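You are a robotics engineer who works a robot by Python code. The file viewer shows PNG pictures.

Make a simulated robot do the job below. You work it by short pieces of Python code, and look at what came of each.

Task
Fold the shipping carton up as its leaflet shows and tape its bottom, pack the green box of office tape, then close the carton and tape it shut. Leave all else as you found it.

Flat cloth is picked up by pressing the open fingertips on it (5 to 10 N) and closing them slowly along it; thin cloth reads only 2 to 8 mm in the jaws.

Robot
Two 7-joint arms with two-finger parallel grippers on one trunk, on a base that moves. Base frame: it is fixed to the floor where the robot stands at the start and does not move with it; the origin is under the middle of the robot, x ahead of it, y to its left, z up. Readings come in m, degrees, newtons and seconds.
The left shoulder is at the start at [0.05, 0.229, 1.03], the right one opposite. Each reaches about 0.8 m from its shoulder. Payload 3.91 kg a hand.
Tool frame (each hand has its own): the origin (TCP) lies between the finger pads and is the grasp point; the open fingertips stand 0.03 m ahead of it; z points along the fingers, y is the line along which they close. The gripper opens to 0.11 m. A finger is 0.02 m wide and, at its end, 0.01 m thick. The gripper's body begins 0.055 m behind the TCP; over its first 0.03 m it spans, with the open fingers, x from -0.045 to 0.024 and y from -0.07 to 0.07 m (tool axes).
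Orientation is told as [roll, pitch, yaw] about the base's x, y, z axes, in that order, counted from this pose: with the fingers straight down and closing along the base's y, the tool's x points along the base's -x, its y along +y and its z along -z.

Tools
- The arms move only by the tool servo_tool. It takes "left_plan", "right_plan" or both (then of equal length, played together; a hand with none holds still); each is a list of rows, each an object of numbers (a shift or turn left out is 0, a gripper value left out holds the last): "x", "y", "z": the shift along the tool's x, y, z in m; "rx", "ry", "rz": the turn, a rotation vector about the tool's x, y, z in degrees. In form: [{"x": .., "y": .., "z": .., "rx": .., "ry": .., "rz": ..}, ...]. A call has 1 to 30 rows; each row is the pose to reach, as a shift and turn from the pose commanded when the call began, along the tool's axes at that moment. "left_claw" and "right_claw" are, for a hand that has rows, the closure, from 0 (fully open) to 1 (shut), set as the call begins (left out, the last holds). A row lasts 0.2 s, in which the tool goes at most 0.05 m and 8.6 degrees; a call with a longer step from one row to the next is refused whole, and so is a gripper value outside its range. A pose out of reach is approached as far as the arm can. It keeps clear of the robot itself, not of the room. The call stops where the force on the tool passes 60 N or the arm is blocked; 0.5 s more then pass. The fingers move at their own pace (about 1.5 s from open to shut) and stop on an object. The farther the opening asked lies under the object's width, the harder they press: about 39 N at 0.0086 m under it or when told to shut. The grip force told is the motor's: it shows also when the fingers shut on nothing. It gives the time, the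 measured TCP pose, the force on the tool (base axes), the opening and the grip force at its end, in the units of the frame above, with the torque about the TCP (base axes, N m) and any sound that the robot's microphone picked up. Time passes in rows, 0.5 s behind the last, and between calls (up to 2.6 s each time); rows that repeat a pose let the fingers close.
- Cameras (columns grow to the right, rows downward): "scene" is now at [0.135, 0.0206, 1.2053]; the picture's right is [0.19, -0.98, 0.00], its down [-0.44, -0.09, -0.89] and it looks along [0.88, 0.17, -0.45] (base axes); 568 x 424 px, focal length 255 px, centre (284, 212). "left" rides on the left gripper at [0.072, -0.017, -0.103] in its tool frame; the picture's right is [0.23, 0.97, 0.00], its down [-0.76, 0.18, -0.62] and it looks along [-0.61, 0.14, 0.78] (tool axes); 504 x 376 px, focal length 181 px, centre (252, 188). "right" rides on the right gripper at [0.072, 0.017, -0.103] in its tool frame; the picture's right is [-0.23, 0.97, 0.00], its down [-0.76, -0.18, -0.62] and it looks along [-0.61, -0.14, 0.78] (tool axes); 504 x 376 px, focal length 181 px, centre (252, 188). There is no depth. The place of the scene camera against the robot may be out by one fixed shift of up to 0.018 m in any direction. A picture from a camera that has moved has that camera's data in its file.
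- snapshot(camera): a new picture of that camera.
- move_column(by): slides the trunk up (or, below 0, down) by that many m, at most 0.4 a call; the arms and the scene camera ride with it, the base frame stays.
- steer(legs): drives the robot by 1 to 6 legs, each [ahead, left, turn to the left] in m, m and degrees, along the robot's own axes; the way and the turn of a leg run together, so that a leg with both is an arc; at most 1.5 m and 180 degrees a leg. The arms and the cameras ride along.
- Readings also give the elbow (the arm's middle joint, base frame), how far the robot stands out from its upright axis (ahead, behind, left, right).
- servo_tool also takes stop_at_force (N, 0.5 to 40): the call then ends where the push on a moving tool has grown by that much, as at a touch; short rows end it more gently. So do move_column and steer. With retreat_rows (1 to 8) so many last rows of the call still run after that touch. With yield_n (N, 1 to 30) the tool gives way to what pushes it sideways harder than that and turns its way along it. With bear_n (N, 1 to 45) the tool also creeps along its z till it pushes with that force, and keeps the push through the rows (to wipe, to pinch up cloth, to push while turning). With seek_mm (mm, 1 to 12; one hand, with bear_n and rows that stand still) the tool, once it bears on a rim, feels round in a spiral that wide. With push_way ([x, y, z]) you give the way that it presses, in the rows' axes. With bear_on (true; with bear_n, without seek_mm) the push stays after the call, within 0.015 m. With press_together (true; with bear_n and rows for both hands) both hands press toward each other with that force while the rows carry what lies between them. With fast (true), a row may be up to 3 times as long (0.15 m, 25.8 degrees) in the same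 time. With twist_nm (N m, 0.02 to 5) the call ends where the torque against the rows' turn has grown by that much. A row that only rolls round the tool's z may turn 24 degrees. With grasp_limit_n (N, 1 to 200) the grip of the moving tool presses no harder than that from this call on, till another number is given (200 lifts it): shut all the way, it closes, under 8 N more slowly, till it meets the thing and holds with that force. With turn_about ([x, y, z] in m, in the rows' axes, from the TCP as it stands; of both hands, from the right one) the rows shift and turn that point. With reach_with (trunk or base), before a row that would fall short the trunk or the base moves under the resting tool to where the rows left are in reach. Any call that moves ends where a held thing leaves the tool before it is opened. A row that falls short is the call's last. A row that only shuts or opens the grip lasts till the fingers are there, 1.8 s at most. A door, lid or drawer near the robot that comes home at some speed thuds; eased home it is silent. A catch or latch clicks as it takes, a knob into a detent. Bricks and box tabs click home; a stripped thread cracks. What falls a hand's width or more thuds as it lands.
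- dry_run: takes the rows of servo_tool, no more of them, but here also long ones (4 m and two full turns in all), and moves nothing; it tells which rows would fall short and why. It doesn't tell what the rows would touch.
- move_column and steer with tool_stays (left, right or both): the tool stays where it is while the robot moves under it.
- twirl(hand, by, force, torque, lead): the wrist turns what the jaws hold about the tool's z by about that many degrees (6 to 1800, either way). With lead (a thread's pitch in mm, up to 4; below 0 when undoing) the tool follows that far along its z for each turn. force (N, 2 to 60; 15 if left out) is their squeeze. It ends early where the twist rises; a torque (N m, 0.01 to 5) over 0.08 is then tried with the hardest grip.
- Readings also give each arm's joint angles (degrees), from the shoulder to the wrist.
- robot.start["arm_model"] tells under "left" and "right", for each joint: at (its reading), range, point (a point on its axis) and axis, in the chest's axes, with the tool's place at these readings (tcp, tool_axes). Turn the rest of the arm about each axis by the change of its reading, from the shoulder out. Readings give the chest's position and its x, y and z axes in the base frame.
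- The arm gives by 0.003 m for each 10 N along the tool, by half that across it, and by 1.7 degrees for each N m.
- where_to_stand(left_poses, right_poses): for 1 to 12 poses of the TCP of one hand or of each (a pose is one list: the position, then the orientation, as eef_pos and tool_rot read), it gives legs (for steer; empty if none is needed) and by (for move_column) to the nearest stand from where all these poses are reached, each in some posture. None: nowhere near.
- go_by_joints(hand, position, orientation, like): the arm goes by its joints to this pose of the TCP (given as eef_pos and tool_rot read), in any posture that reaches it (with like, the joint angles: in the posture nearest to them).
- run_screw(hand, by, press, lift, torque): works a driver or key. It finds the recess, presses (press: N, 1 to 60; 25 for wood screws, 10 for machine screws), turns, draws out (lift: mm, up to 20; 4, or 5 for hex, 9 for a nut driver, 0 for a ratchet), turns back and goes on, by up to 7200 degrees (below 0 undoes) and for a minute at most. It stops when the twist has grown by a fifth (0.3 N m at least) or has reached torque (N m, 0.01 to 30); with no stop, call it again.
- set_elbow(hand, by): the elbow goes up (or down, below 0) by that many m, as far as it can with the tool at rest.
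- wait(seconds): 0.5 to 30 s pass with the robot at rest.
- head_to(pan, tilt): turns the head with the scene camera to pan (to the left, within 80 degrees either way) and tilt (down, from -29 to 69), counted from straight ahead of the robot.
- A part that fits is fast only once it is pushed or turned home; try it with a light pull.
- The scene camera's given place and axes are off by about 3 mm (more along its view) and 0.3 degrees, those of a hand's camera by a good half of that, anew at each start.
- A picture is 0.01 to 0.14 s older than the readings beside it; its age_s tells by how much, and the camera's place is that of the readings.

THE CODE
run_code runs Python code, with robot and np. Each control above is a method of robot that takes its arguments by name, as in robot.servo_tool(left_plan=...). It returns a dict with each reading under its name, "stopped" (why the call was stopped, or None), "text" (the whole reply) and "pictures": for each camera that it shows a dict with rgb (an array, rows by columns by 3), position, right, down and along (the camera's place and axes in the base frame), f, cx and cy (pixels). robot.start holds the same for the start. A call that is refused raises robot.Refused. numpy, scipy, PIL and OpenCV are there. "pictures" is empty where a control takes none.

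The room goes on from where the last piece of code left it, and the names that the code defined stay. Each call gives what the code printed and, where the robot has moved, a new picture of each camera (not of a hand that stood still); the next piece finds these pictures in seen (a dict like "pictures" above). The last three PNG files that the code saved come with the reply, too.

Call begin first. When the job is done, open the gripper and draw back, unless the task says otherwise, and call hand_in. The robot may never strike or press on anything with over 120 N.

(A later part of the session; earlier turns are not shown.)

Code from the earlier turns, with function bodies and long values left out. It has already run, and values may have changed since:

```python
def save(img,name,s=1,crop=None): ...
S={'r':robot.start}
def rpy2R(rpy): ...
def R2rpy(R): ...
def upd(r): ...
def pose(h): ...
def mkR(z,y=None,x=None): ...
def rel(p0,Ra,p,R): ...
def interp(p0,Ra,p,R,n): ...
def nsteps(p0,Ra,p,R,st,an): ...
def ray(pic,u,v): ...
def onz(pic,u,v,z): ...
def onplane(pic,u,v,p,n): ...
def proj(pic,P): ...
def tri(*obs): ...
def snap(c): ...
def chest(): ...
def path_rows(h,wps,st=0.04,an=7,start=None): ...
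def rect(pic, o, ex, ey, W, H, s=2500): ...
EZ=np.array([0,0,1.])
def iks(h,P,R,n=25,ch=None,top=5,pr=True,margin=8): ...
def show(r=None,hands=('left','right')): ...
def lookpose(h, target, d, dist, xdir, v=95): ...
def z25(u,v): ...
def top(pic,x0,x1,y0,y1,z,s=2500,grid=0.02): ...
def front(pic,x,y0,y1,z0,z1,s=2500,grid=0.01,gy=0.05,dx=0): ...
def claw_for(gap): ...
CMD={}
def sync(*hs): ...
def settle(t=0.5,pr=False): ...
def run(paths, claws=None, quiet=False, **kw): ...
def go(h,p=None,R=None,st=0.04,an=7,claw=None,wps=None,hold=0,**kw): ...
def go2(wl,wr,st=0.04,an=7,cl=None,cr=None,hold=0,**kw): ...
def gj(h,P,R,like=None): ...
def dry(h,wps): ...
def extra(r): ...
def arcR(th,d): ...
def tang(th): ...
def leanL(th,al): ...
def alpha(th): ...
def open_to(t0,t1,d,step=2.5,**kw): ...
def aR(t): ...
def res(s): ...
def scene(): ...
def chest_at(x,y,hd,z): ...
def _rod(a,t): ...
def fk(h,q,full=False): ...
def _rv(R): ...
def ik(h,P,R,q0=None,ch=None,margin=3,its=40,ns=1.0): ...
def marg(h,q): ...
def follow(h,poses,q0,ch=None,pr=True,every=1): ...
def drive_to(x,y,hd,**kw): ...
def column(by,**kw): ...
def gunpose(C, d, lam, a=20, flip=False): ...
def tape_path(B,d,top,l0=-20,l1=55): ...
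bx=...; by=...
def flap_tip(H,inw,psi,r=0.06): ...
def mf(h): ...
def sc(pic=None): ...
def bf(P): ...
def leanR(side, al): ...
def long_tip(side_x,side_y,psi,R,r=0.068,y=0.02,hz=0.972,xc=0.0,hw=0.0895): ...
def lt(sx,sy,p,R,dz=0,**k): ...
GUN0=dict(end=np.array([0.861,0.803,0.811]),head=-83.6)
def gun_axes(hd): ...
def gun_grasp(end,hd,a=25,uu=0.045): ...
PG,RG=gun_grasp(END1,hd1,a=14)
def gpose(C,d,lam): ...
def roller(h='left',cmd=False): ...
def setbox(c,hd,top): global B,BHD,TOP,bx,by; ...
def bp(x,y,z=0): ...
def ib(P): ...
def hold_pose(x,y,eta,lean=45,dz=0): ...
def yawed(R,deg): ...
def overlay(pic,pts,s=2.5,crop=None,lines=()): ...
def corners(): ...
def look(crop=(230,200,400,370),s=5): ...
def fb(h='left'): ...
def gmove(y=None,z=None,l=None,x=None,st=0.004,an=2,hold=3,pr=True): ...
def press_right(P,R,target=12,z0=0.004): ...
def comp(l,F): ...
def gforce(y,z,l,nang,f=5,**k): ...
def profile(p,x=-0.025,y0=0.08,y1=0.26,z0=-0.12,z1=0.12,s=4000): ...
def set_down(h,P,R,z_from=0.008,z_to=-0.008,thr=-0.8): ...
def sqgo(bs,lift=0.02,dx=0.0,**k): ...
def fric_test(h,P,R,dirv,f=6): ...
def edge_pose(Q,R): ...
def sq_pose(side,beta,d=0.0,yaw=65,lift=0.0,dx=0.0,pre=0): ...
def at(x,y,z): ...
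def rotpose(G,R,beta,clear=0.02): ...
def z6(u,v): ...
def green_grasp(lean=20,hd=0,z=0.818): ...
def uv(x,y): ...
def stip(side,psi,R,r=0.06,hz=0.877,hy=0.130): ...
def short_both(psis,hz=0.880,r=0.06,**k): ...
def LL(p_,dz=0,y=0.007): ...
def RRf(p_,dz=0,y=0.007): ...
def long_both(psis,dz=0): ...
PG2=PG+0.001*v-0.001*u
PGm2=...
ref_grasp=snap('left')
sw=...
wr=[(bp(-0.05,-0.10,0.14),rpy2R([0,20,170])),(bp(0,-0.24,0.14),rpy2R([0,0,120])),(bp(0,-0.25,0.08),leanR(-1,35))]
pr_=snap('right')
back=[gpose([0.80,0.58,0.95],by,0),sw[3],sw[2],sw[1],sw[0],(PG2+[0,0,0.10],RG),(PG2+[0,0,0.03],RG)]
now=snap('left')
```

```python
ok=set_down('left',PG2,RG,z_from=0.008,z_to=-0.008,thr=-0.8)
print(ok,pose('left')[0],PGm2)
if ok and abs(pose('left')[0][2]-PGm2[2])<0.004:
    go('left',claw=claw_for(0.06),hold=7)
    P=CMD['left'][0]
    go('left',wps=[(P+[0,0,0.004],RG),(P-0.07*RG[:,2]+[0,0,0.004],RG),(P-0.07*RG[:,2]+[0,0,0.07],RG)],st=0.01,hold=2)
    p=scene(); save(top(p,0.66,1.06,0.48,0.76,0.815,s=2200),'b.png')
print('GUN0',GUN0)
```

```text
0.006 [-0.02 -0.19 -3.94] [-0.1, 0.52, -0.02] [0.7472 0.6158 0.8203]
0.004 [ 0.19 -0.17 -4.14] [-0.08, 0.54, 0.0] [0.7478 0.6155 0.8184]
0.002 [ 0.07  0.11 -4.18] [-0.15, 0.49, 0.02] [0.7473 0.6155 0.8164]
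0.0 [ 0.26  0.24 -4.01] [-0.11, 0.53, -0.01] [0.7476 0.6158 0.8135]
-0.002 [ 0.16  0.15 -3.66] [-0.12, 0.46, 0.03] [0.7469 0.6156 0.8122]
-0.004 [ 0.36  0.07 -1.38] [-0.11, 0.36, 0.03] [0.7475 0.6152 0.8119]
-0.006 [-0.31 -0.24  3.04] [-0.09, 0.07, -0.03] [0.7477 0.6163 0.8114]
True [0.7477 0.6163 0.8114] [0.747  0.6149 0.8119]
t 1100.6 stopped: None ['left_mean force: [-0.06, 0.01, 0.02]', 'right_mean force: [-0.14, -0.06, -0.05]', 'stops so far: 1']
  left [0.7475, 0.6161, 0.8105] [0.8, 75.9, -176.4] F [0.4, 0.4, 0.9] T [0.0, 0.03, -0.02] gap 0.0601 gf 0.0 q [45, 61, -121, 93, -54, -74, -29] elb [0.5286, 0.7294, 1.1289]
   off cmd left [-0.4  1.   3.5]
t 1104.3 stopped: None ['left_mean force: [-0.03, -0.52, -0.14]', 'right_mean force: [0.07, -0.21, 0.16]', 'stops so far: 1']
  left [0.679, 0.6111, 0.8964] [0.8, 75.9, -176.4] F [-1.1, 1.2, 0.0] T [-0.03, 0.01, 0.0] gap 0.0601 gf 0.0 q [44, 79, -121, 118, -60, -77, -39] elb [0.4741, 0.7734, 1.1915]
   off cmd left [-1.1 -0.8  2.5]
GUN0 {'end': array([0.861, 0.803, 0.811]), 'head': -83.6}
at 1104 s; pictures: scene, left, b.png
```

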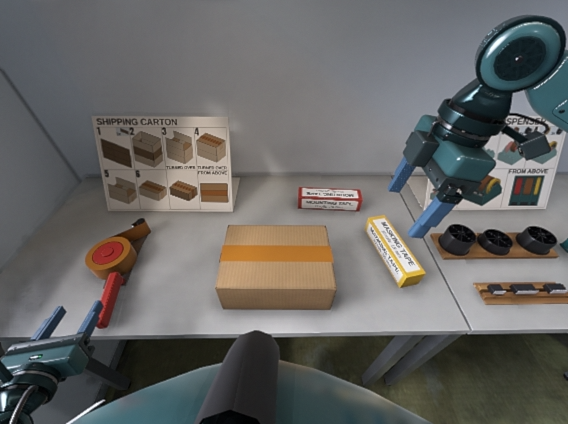

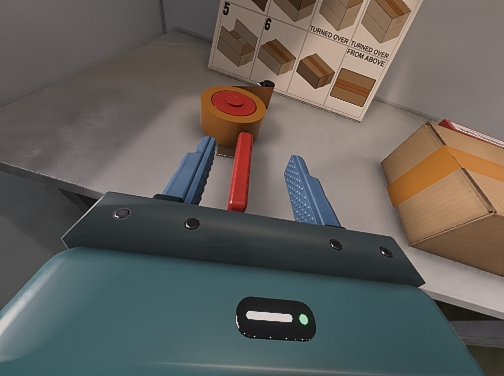

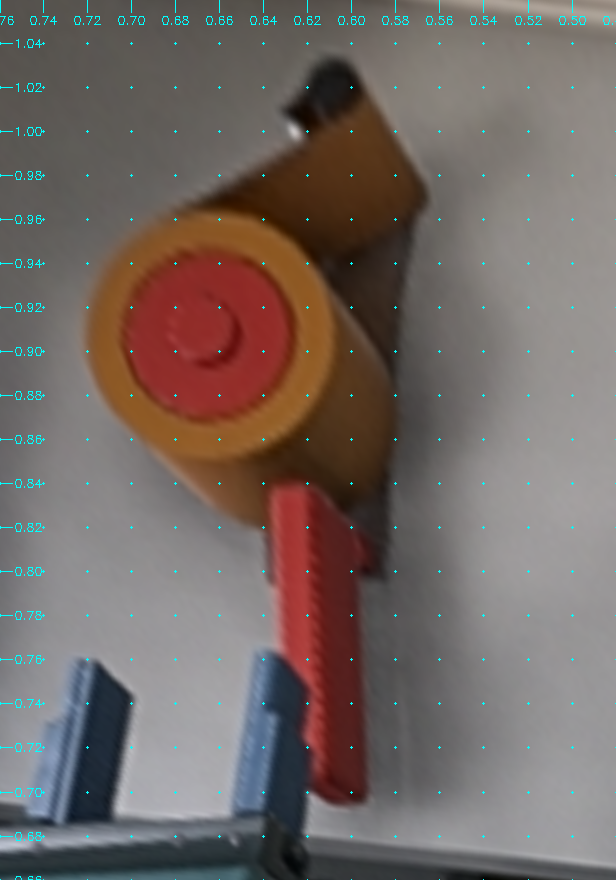

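```python
END2=np.array([0.703,0.6145,0.813]); u1,v1=gun_axes(2.9); u0,v0=gun_axes(-83.6)
Pp=END2+0.097*u1; Pp[2]=0.819; Rp=mkR(-EZ,y=v1)
Po=GUN0['end']+0.097*u0; Po[2]=0.819; Ro=mkR(-EZ,y=v0)
print(Pp,R2rpy(Rp),Po,R2rpy(Ro))
w1=[(np.array([0.71,0.607,0.98]),rpy2R([0,65,182.5])),(np.array([0.75,0.60,1.06]),rpy2R([0,40,182])),(np.array([0.79,0.59,1.08]),rpy2R([0,5,190])),(np.array([0.80,0.60,1.05]),rpy2R([0,0,270])),(Pp+[0,0,0.16],Rp),(Pp+[0,0,0.07],Rp)]
w2=[(Pp,Rp),(Pp+[0,0,0.03],Rp),(Po+[0,0,0.03],Ro),(Po,Ro)]
rows=path_rows('left',w1+w2,0.04,12,CMD['left'])
o=follow('left',rows,S['r']['left_joint angles'],every=3)
dry('left',w1+w2)
# sweep of the gun's tip and handle end while it is turned
for P,R in path_rows('left',[(Po+[0,0,0.03],Ro)],0.02,9,(Pp+[0,0,0.03],Rp)):
    uu=-R[:,0]; vv=R[:,1]; print(np.round(P+0.21*uu-0.02*vv,3)[:2],np.round(P+0.085*uu+0.08*vv,3)[:2],np.round(P-0.1*uu,3)[:2])
```

```text
[0.7999 0.6194 0.819 ] [0.  0.  2.9] [0.8718 0.7066 0.819 ] [  0.    0.  -83.6]
   [ 16  85 -85 124 -56 -67 -46] m19 e0 a0 elb [0.44 0.78 1.21] wr [0.51 0.6  0.98]
   [ 19 101 -63 138 -14 -48 -69] m5 e0 a0 elb [0.42 0.79 1.3 ] wr [0.56 0.6  1.11]
   [  -3   96   -4  128   67  -63 -123] m16 e0 a0 elb [0.45 0.78 1.28] wr [0.67 0.59 1.23]
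   [ -38  120   24  105  106  -66 -123] m27 e0 a0 elb [0.53 0.73 1.37] wr [0.78 0.59 1.27]
   [-41 121  25 102 108 -65 -91] m24 e0 a0 elb [0.54 0.72 1.37] wr [0.79 0.59 1.25]
   [-44 122  25  99 111 -65 -60] m21 e0 a0 elb [0.55 0.72 1.36] wr [0.8  0.6  1.24]
   [-48 122  24  98 110 -61 -26] m18 e0 a0 elb [0.56 0.72 1.35] wr [0.8  0.61 1.21]
   [-51 123  23  96 109 -57   8] m14 e0 a0 elb [0.57 0.72 1.35] wr [0.8  0.61 1.19]
   [-60 124  24  93 109 -50  30] m6 e0 a0 elb [0.58 0.71 1.33] wr [0.8  0.62 1.14]
   [-63 140   2  94 125 -21  26] m3 e36 a5 elb [0.63 0.65 1.34] wr [0.77 0.62 1.08]
   [-63 137   4  87 101 -21  42] m3 e93 a21 elb [0.63 0.66 1.34] wr [0.8  0.65 1.09]
   [-63 142  -4  82 125 -15  -5] m3 e93 a25 elb [0.64 0.64 1.34] wr [0.81 0.68 1.1 ]
   [-63 139  -3  75 125 -17 -35] m3 e117 a34 elb [0.63 0.66 1.34] wr [0.82 0.71 1.12]
   [-63 138  -5  72 125 -15 -50] m3 e161 a35 elb [0.63 0.66 1.34] wr [0.82 0.73 1.12]
left hand would fall short: row 7, 8, 9, 10 (row 7: joint 1 at its end (1 is at the shoulder); short by 0.065 m and 0.0 degrees; another posture of the arm reaches the last pose; with reach_with the robot looks for a place from which the rows are in reach)
[1.014 0.587] [0.9   0.699] [0.708 0.638]
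[1.013 0.565] [0.916 0.693] [0.717 0.662]
[1.007 0.545] [0.931 0.686] [0.729 0.685]
[0.997 0.527] [0.943 0.678] [0.744 0.707]
[0.983 0.512] [0.952 0.669] [0.76  0.728]
[0.966 0.5  ] [0.959 0.66 ] [0.777 0.747]
[0.946 0.492] [0.963 0.651] [0.797 0.765]
[0.924 0.489] [0.965 0.643] [0.817 0.781]
[0.9  0.49] [0.964 0.637] [0.839 0.794]
[0.875 0.496] [0.961 0.631] [0.861 0.806]
at 1104 s; pictures: scene
```

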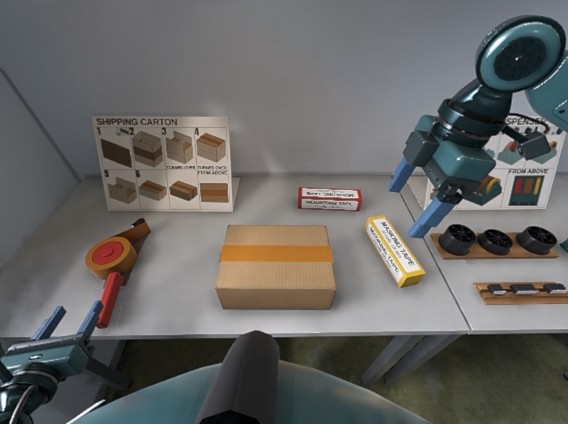

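```python
go('left',wps=[(PG2+[-0.02,0,0.12],RG),sw[0],sw[1],sw[2]],st=0.025,an=5,hold=1)
w1=[(np.array([0.79,0.60,1.10]),rpy2R([0,0,270])),(Pp+[0,0,0.16],Rp),(Pp+[0,0,0.07],Rp)]
rows=path_rows('left',w1+w2,0.04,12,CMD['left'])
o=follow('left',rows,S['r']['left_joint angles'],every=3)
r=dry('left',w1+w2)
```

```text
t 1110.1 stopped: None ['stops so far: 1']
  left [0.7796, 0.5792, 1.192] [-0.2, 5.0, -169.8] F [0.1, 0.3, 0.1] T [0.0, 0.05, 0.04] gap 0.0601 gf 0.1 q [87, 70, -64, 105, 91, -110, -129] elb [0.5475, 0.7468, 1.2606]
   off cmd left [-0.4 -0.8  2. ]
   [  92   71  -72  104   92 -106 -119] m8 e0 a0 elb [0.54 0.75 1.27] wr [0.77 0.58 1.37]
   [  89   72  -76  103   90 -102  -86] m12 e0 a0 elb [0.54 0.75 1.26] wr [0.78 0.59 1.33]
   [ 83  72 -76 101  89 -98 -55] m17 e0 a0 elb [0.54 0.75 1.25] wr [0.79 0.6  1.29]
   [ 76  73 -75  99  86 -92 -22] m23 e0 a0 elb [0.53 0.75 1.24] wr [0.79 0.61 1.24]
   [ 68  72 -73  97  83 -86  11] m28 e0 a0 elb [0.53 0.75 1.22] wr [0.8  0.61 1.2 ]
   [ 59  69 -72  93  79 -79  33] m35 e0 a0 elb [0.53 0.75 1.2 ] wr [0.8  0.62 1.14]
   [ 47  62 -70  83  73 -69  30] m45 e0 a0 elb [0.54 0.73 1.16] wr [0.8  0.62 1.04]
   [ 45  61 -66  78  72 -70  15] m44 e0 a0 elb [0.54 0.72 1.15] wr [0.81 0.63 1.04]
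   [ 47  57 -63  67  74 -71 -26] m43 e0 a0 elb [0.56 0.71 1.14] wr [0.84 0.66 1.04]
   [ 50  52 -61  52  74 -73 -70] m42 e0 a0 elb [0.58 0.69 1.13] wr [0.86 0.7  1.04]
   [ 50  45 -58  38  72 -70 -88] m36 e0 a0 elb [0.6  0.67 1.12] wr [0.87 0.71 1.01]
every row is in reach
at 1110 s; pictures: scene, left
```

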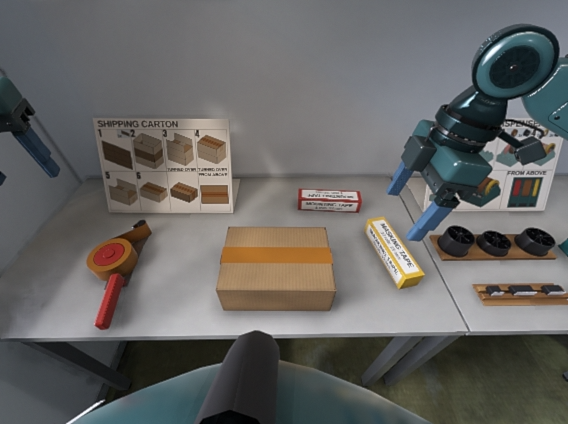

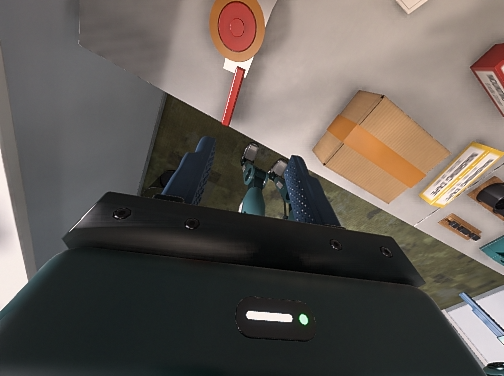

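```python
go('left',wps=w1,st=0.025,an=6,hold=3,claw=claw_for(0.05))
pl_=snap('left')
L=[(END2+s*0.011*v1+[0,0,0.016],END2+s*0.011*v1+0.12*u1+[0,0,0.016]) for s in(-1,1)]+[(END2-0.011*v1+[0,0,0.016],END2+0.011*v1+[0,0,0.016])]
save(overlay(pl_,[Pp+[0,0,0.01]],s=3,lines=L,crop=(120,0,400,240)),'a.png')
save(overlay(scene(),[Pp+[0,0,0.01]],s=4,lines=L,crop=(40,160,200,340)),'b.png')
```

```text
t 1118.0 stopped: None ['left_mean force: [0.6, 0.07, -0.39]', 'right_mean force: [0.03, -0.42, 0.09]', 'stops so far: 1']
  left [0.7985, 0.6194, 0.89] [-0.1, 0.0, 2.9] F [-0.8, -0.3, 0.1] T [0.01, 0.03, 0.01] gap 0.0502 gf 0.1 q [56, 67, -77, 88, 77, -71, 32] elb [0.5446, 0.7409, 1.1798]
   off cmd left [-1.4 -0.   1. ]
at 1118 s; pictures: scene, left, a.png, b.png
```

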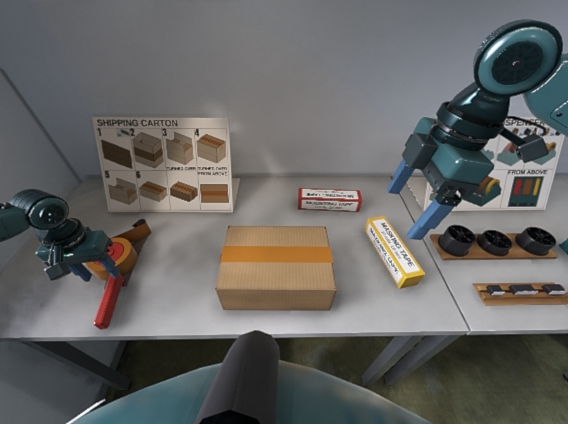

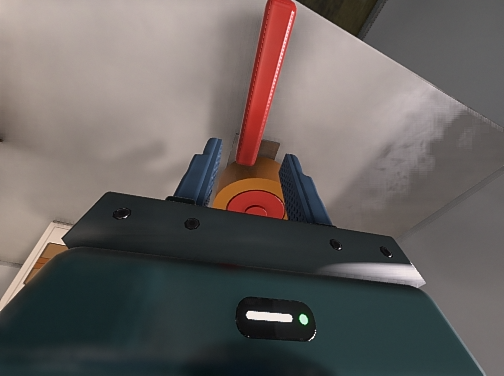

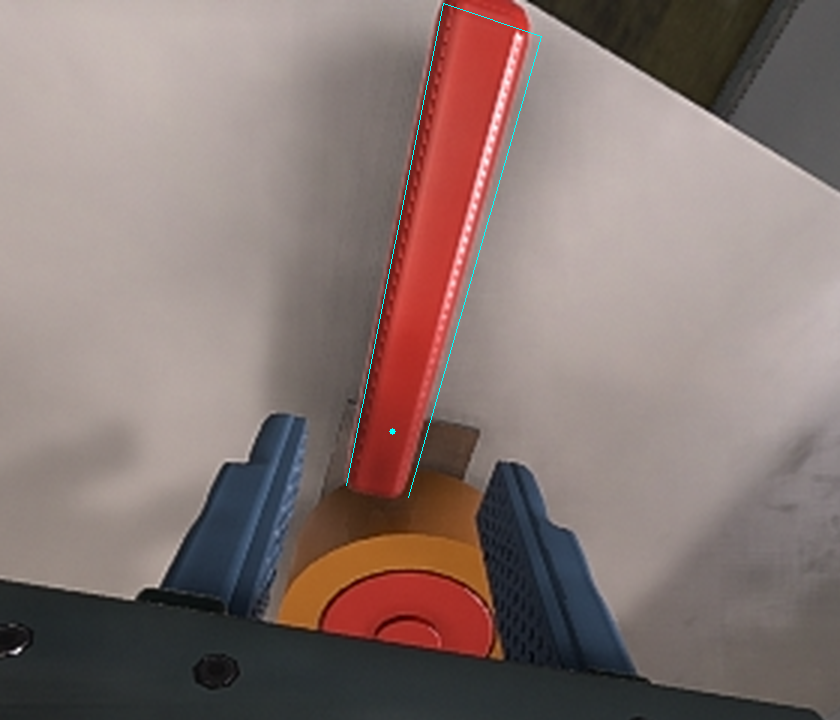

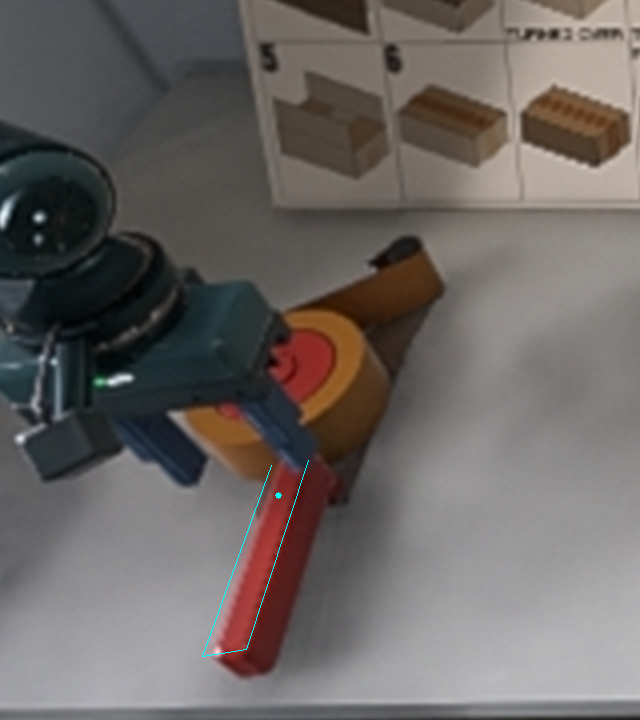

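```python
Pp=Pp-0.001*v1+0.001*u1; Po=Po+0.001*u0
go('left',Pp+[0,0,0.03],Rp,st=0.008,hold=3,quiet=True); print(mf('left'))
if np.linalg.norm(mf('left'))<2:
    go('left',Pp,Rp,st=0.005,hold=3,quiet=True); print(mf('left'),pose('left')[0])
if np.linalg.norm(mf('left'))<2:
    go('left',claw=1,hold=8); Ppm=pose('left')[0]
    ref2=snap('left')
    go('left',Pp+[0,0,0.025],Rp,st=0.004,hold=4)
    now=snap('left')
    save(np.hstack([ref2['rgb'][0:220,170:350],now['rgb'][0:220,170:350]]),'a.png',3)
    save(scene(),'b.png',4,crop=(20,160,200,340))
```

```text
[ 0.24 -0.18 -0.06]
[-0.42 -0.2  -0.38] [0.8008 0.6169 0.8205]
t 1124.6 stopped: None ['left_mean force: [0.07, -0.07, 0.37]', 'right_mean force: [-0.07, -0.04, 0.06]', 'stops so far: 1']
  left [0.8009, 0.6173, 0.8207] [-0.1, 0.0, 2.9] F [0.0, 1.2, 0.5] T [0.0, 0.02, 0.0] gap 0.022 gf 39.1 q [51, 60, -80, 78, 76, -63, 30] elb [0.554, 0.72, 1.1513]
   off cmd left [-0.  -1.2  1.7]
t 1126.9 stopped: None ['left_mean force: [0.08, 0.09, -4.0]', 'right_mean force: [-0.05, 0.18, 0.1]', 'stops so far: 1']
  left [0.8003, 0.6188, 0.8453] [-0.1, 0.1, 2.9] F [0.3, -0.2, -3.7] T [-0.1, 0.31, 0.0] gap 0.022 gf 39.0 q [53, 62, -79, 81, 76, -66, 30] elb [0.5516, 0.7292, 1.1652]
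at 1127 s; pictures: scene, left, a.png, b.png
```

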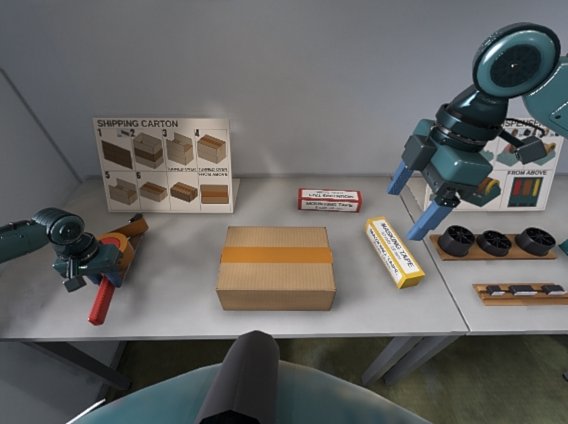

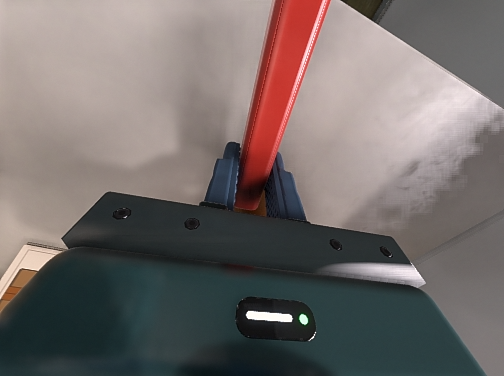

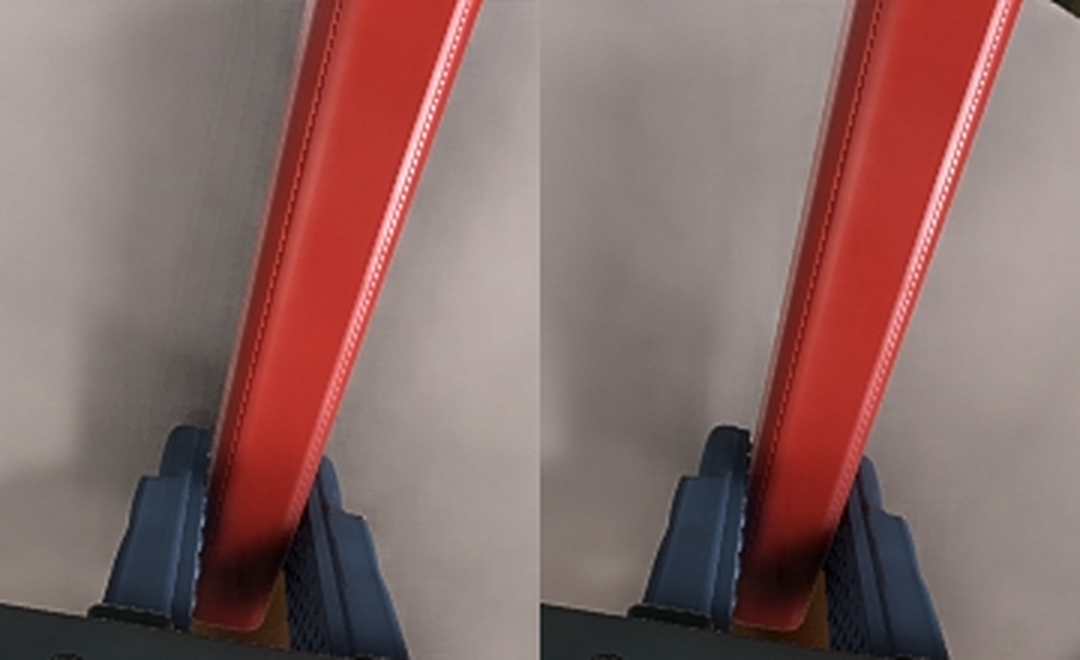

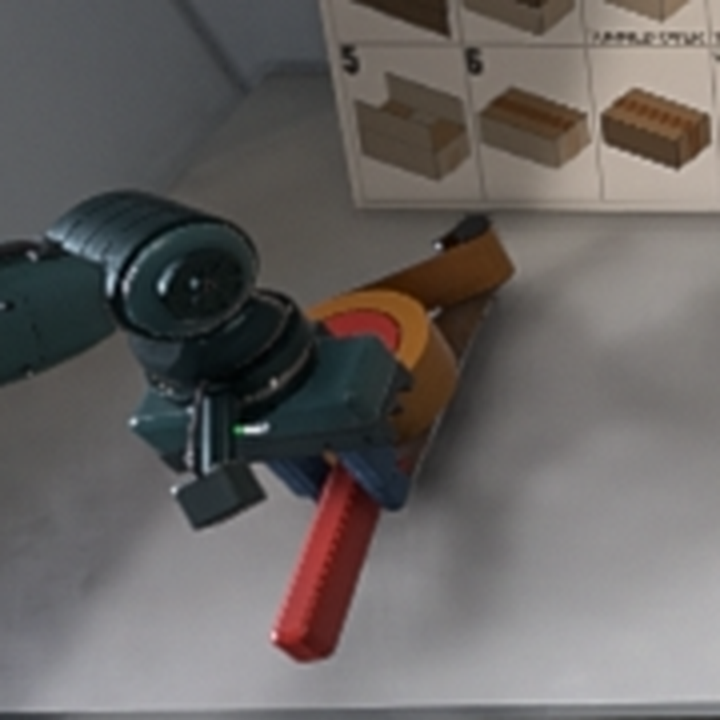

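```python
mid=(Pp+0.3*(Po-Pp)+[0,0,0.025],rpy2R([0,0,-35]))
go('left',wps=[mid,(Po+[0,0,0.025],Ro)],st=0.01,an=4,hold=3)
now=snap('left')
save(np.hstack([ref2['rgb'][0:220,170:350],now['rgb'][0:220,170:350]]),'a.png',3)
ok=set_down('left',Po,Ro,z_from=0.008,z_to=-0.008,thr=-0.8)
print(ok,pose('left')[0],Ppm)
```

```text
t 1132.2 stopped: None ['left_mean force: [0.1, 0.45, -4.11]', 'right_mean force: [-0.23, 0.19, 0.32]', 'stops so far: 1']
  left [0.8704, 0.7065, 0.8457] [0.0, 0.0, -83.4] F [0.3, -0.4, -4.0] T [0.28, 0.15, 0.02] gap 0.022 gf 39.1 q [57, 51, -76, 45, 84, -67, -84] elb [0.5955, 0.6851, 1.1523]
   off cmd left [-1.5  0.9  1.7]
0.006 [-0.3   0.01 -3.88] [0.27, 0.13, 0.01] [0.8706 0.705  0.8253]
0.004 [-0.09 -0.29 -3.85] [0.33, 0.12, -0.02] [0.8705 0.706  0.8244]
0.002 [ 0.28 -0.1  -4.1 ] [0.27, 0.12, 0.0] [0.871  0.7056 0.8228]
0.0 [ 0.77  0.77 -1.42] [0.27, 0.1, 0.02] [0.8706 0.7061 0.8219]
-0.002 [-1.91 -0.02  2.62] [0.23, 0.12, 0.01] [0.8711 0.7062 0.8219]
True [0.8711 0.7062 0.8219] [0.8009 0.6173 0.8207]
at 1140 s; pictures: scene, left, a.png
```

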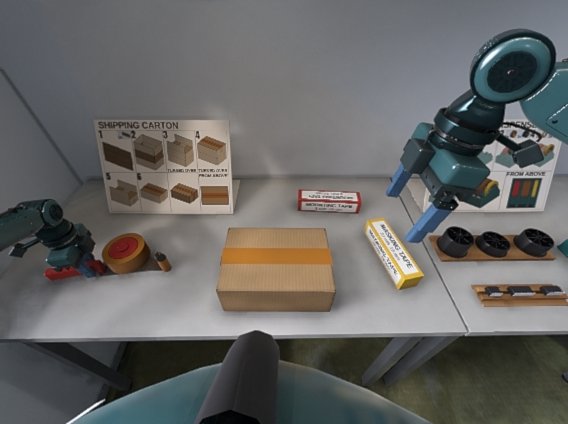

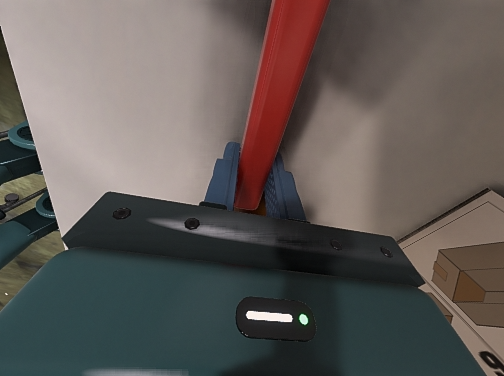

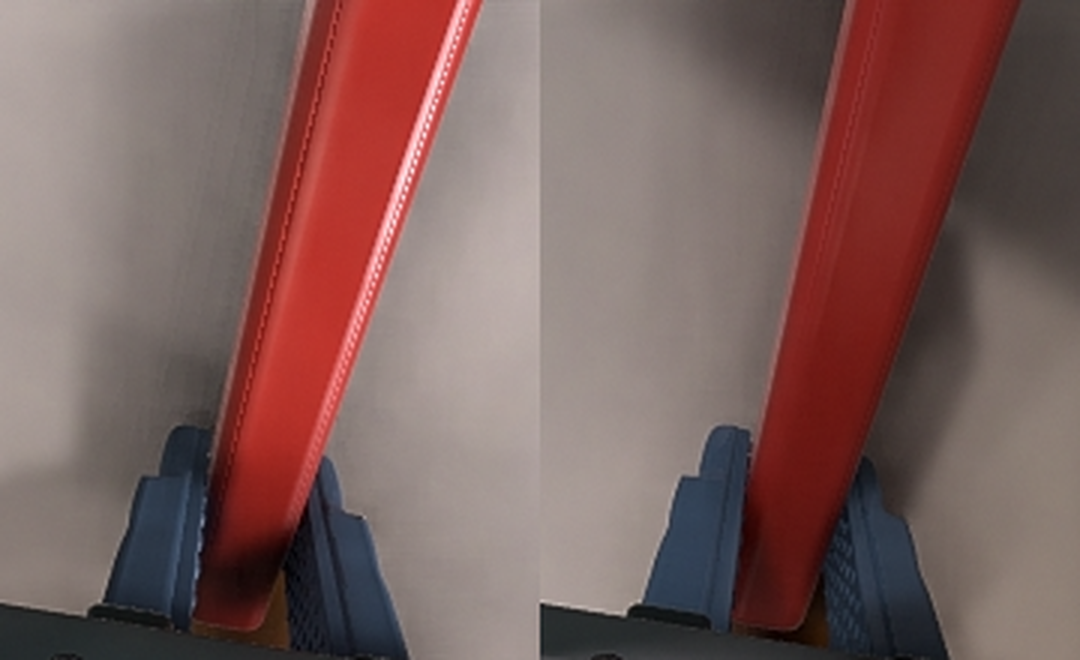

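```python
go('left',Po+[0,0,0.0],Ro,st=0.002,hold=1,quiet=True)
go('left',claw=claw_for(0.05),hold=7,quiet=True); print(mf('left'),S['r']['left_finger_gap'])
go('left',Po+[0,0,0.08],Ro,st=0.008,quiet=True)
go('left',wps=[(np.array([0.80,0.66,1.02]),Ro),(np.array([0.70,0.58,1.12]),Ro)],st=0.025,claw=0,hold=2)
go('right',np.array([0.66,-0.10,1.15]),st=0.025,claw=0,hold=3)
p=scene(); p0=sc(robot.start['pictures']['scene'])
a=top(p0,0.58,1.16,-0.25,0.90,0.80,s=900,grid=0.05); b=top(p,0.58,1.16,-0.25,0.90,0.80,s=900,grid=0.05)
save(np.vstack([a,b]),'a.png')
save(p0,'b.png',1.6)
```

```text
[-0.03  0.08 -0.34] 0.0497
t 1149.4 stopped: None ['left_mean force: [-0.29, -0.04, 0.62]', 'right_mean force: [0.28, 0.02, 0.18]', 'stops so far: 1']
  left [0.7005, 0.5796, 1.1214] [0.1, 0.2, -83.3] F [0.5, -0.3, 0.1] T [0.0, 0.0, 0.02] gap 0.1101 gf 0.0 q [71, 83, -60, 122, 94, -101, -37] elb [0.4808, 0.775, 1.2555]
   off cmd left [ 0.5 -0.4  1.4]
t 1151.0 stopped: None ['left_mean force: [0.24, -0.21, 0.04]', 'right_mean force: [-0.04, -0.08, 0.0]', 'stops so far: 1']
  right [0.6596, -0.1011, 1.151] [0.2, -10.2, 83.1] F [0.2, -1.1, 0.9] T [0.0, -0.03, 0.0] gap 0.1102 gf 0.0 q [72, 71, -54, 113, 100, -103, -47] elb [0.4081, -0.2741, 1.2365]
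   off cmd right [-0.4 -1.1  1. ]
at 1151 s; pictures: scene, right, left, a.png, b.png
```

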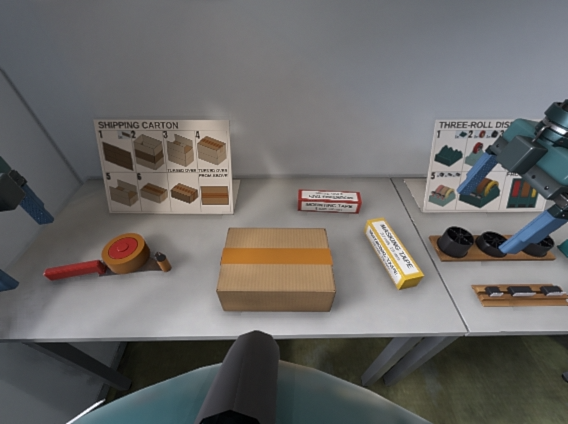

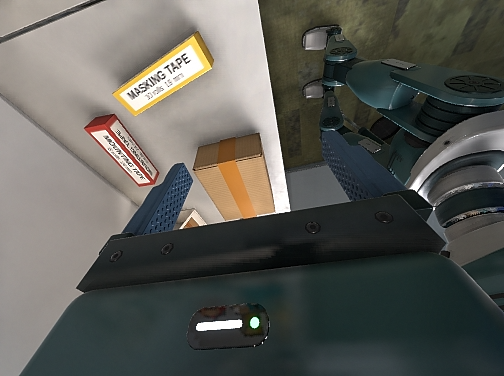

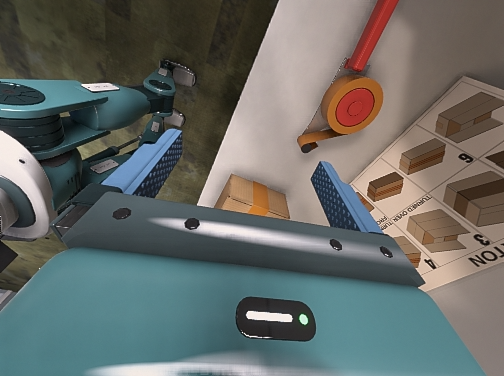

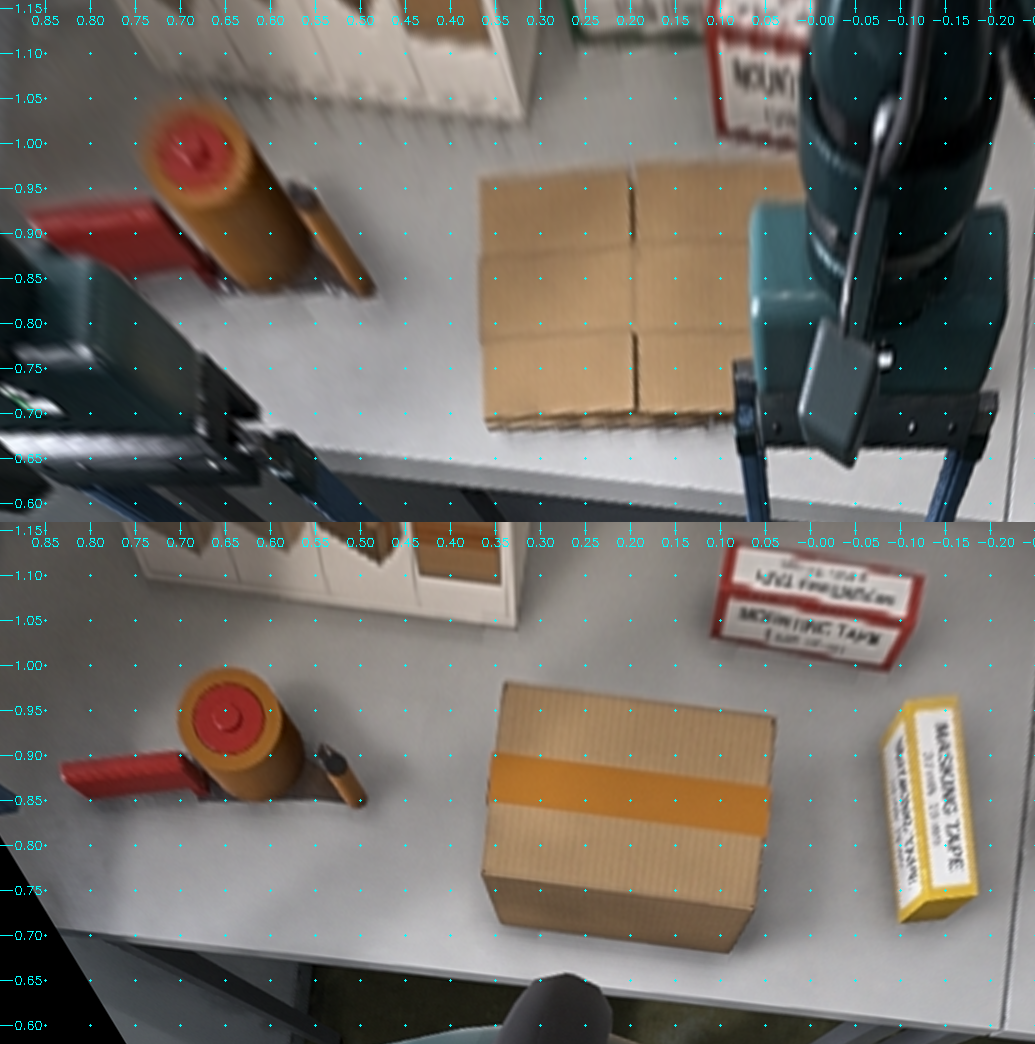

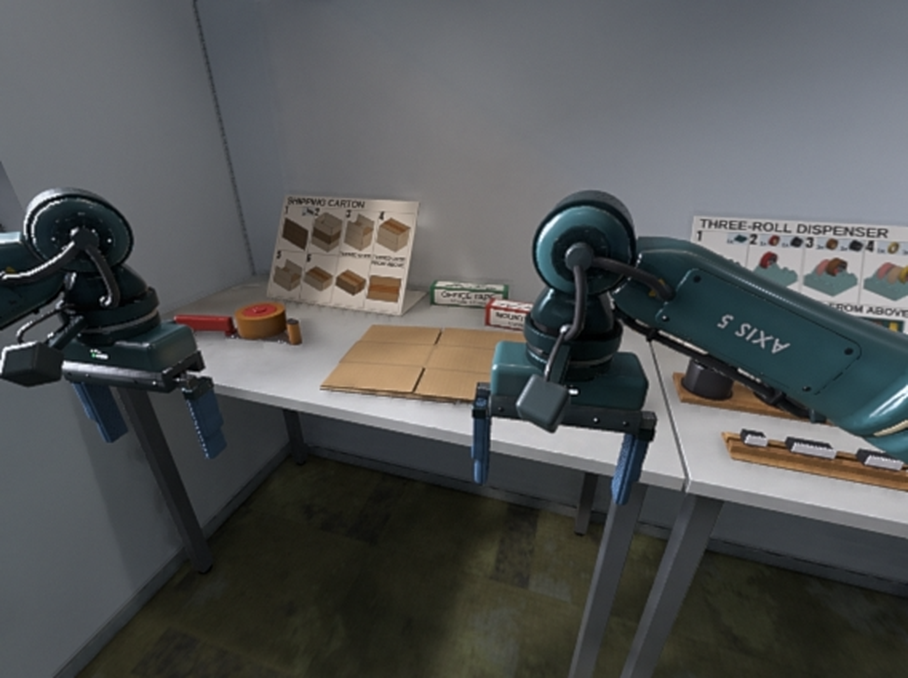

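```python
settle(10,pr=True)
p=scene()
save(p,'a.png',4,crop=(190,200,370,330))
# same points of the gun in the start picture and now
pts=[GUN0['end']+[0,0,0.015],GUN0['end']+0.292*u0-0.030*v0+[0,0,0.028],GUN0['end']+0.292*u0-0.030*v0-[0,0,0.028]]
A=overlay(p0,pts,s=5,crop=(95,170,205,230)); Bq=overlay(p,pts,s=4,crop=(35,220,190,295))
w=min(A.shape[1],Bq.shape[1]); W=max(A.shape[1],Bq.shape[1])
save(np.vstack([np.pad(A,((0,0),(0,W-A.shape[1]),(0,0))),np.pad(Bq,((0,0),(0,W-Bq.shape[1]),(0,0)))]),'b.png',1.5)
```

```text
t 1161.0 stopped: None ['left_mean force: [-0.04, 0.04, -0.07]', 'right_mean force: [0.0, -0.04, 0.0]', 'stops so far: 1']
  left [0.7006, 0.5794, 1.1212] [0.2, 0.2, -83.4] F [-0.1, 0.2, 0.2] T [-0.03, 0.0, -0.03] gap 0.1101 gf 0.0 q [71, 83, -60, 122, 94, -101, -38] elb [0.4808, 0.775, 1.2555]
  right [0.6596, -0.101, 1.151] [0.2, -10.2, 83.1] F [-0.2, -0.6, -0.1] T [0.02, 0.01, -0.04] gap 0.1102 gf 0.1 q [72, 71, -54, 113, 100, -103, -47] elb [0.4081, -0.2741, 1.2365]
at 1161 s; pictures: scene, a.png, b.png
```

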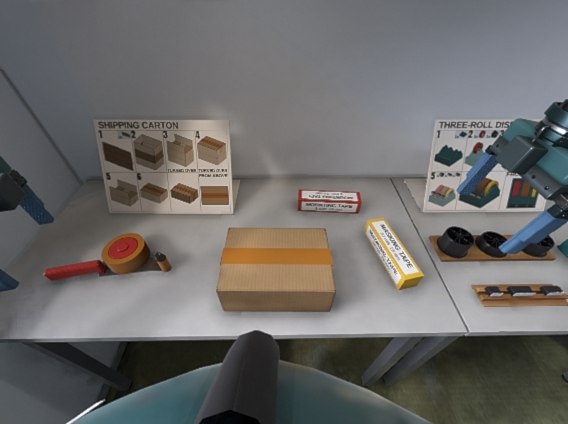

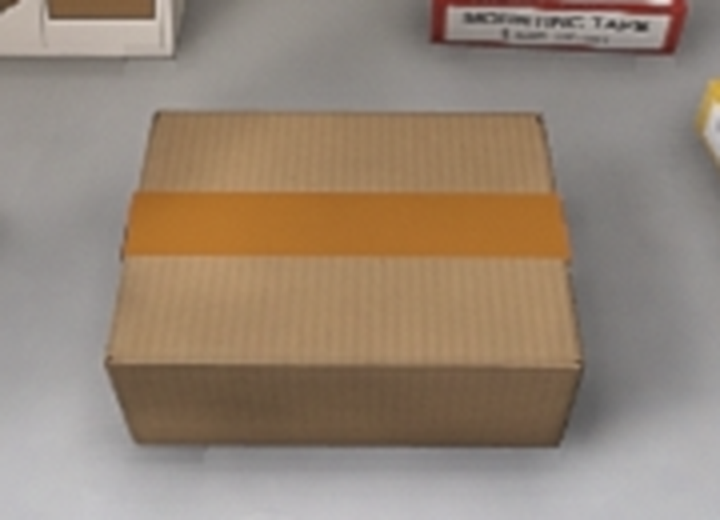

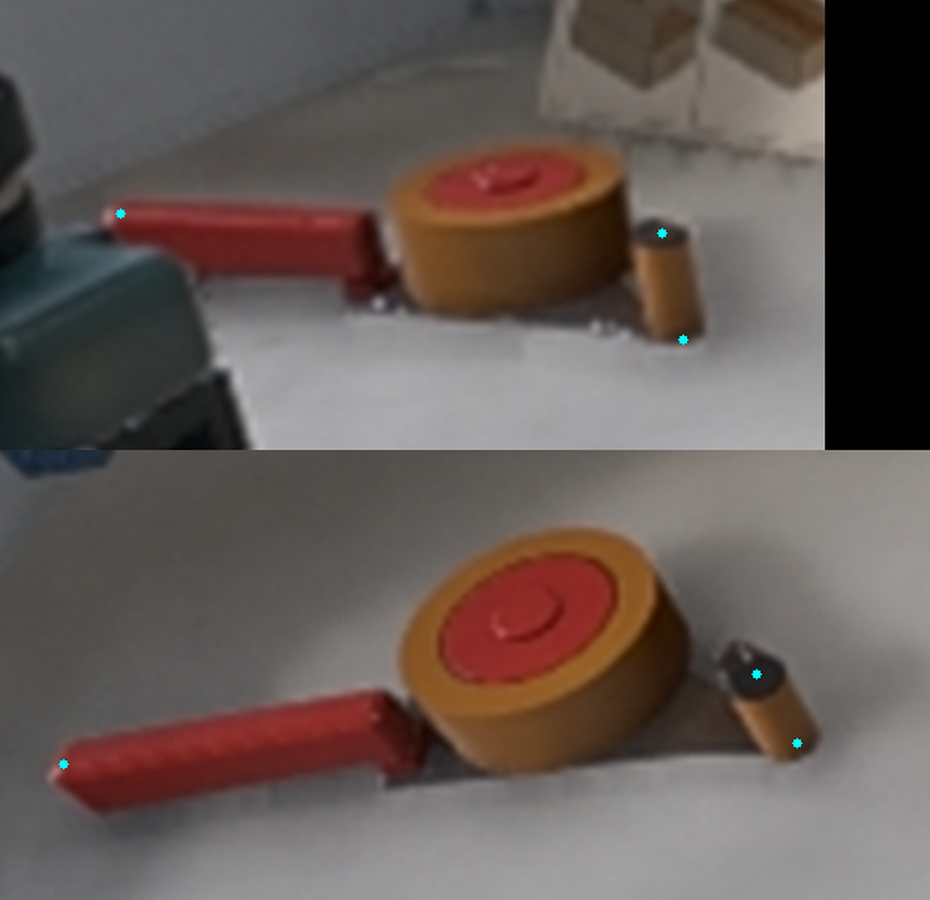

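Request:
hand_in()

```text
Handed in.
```

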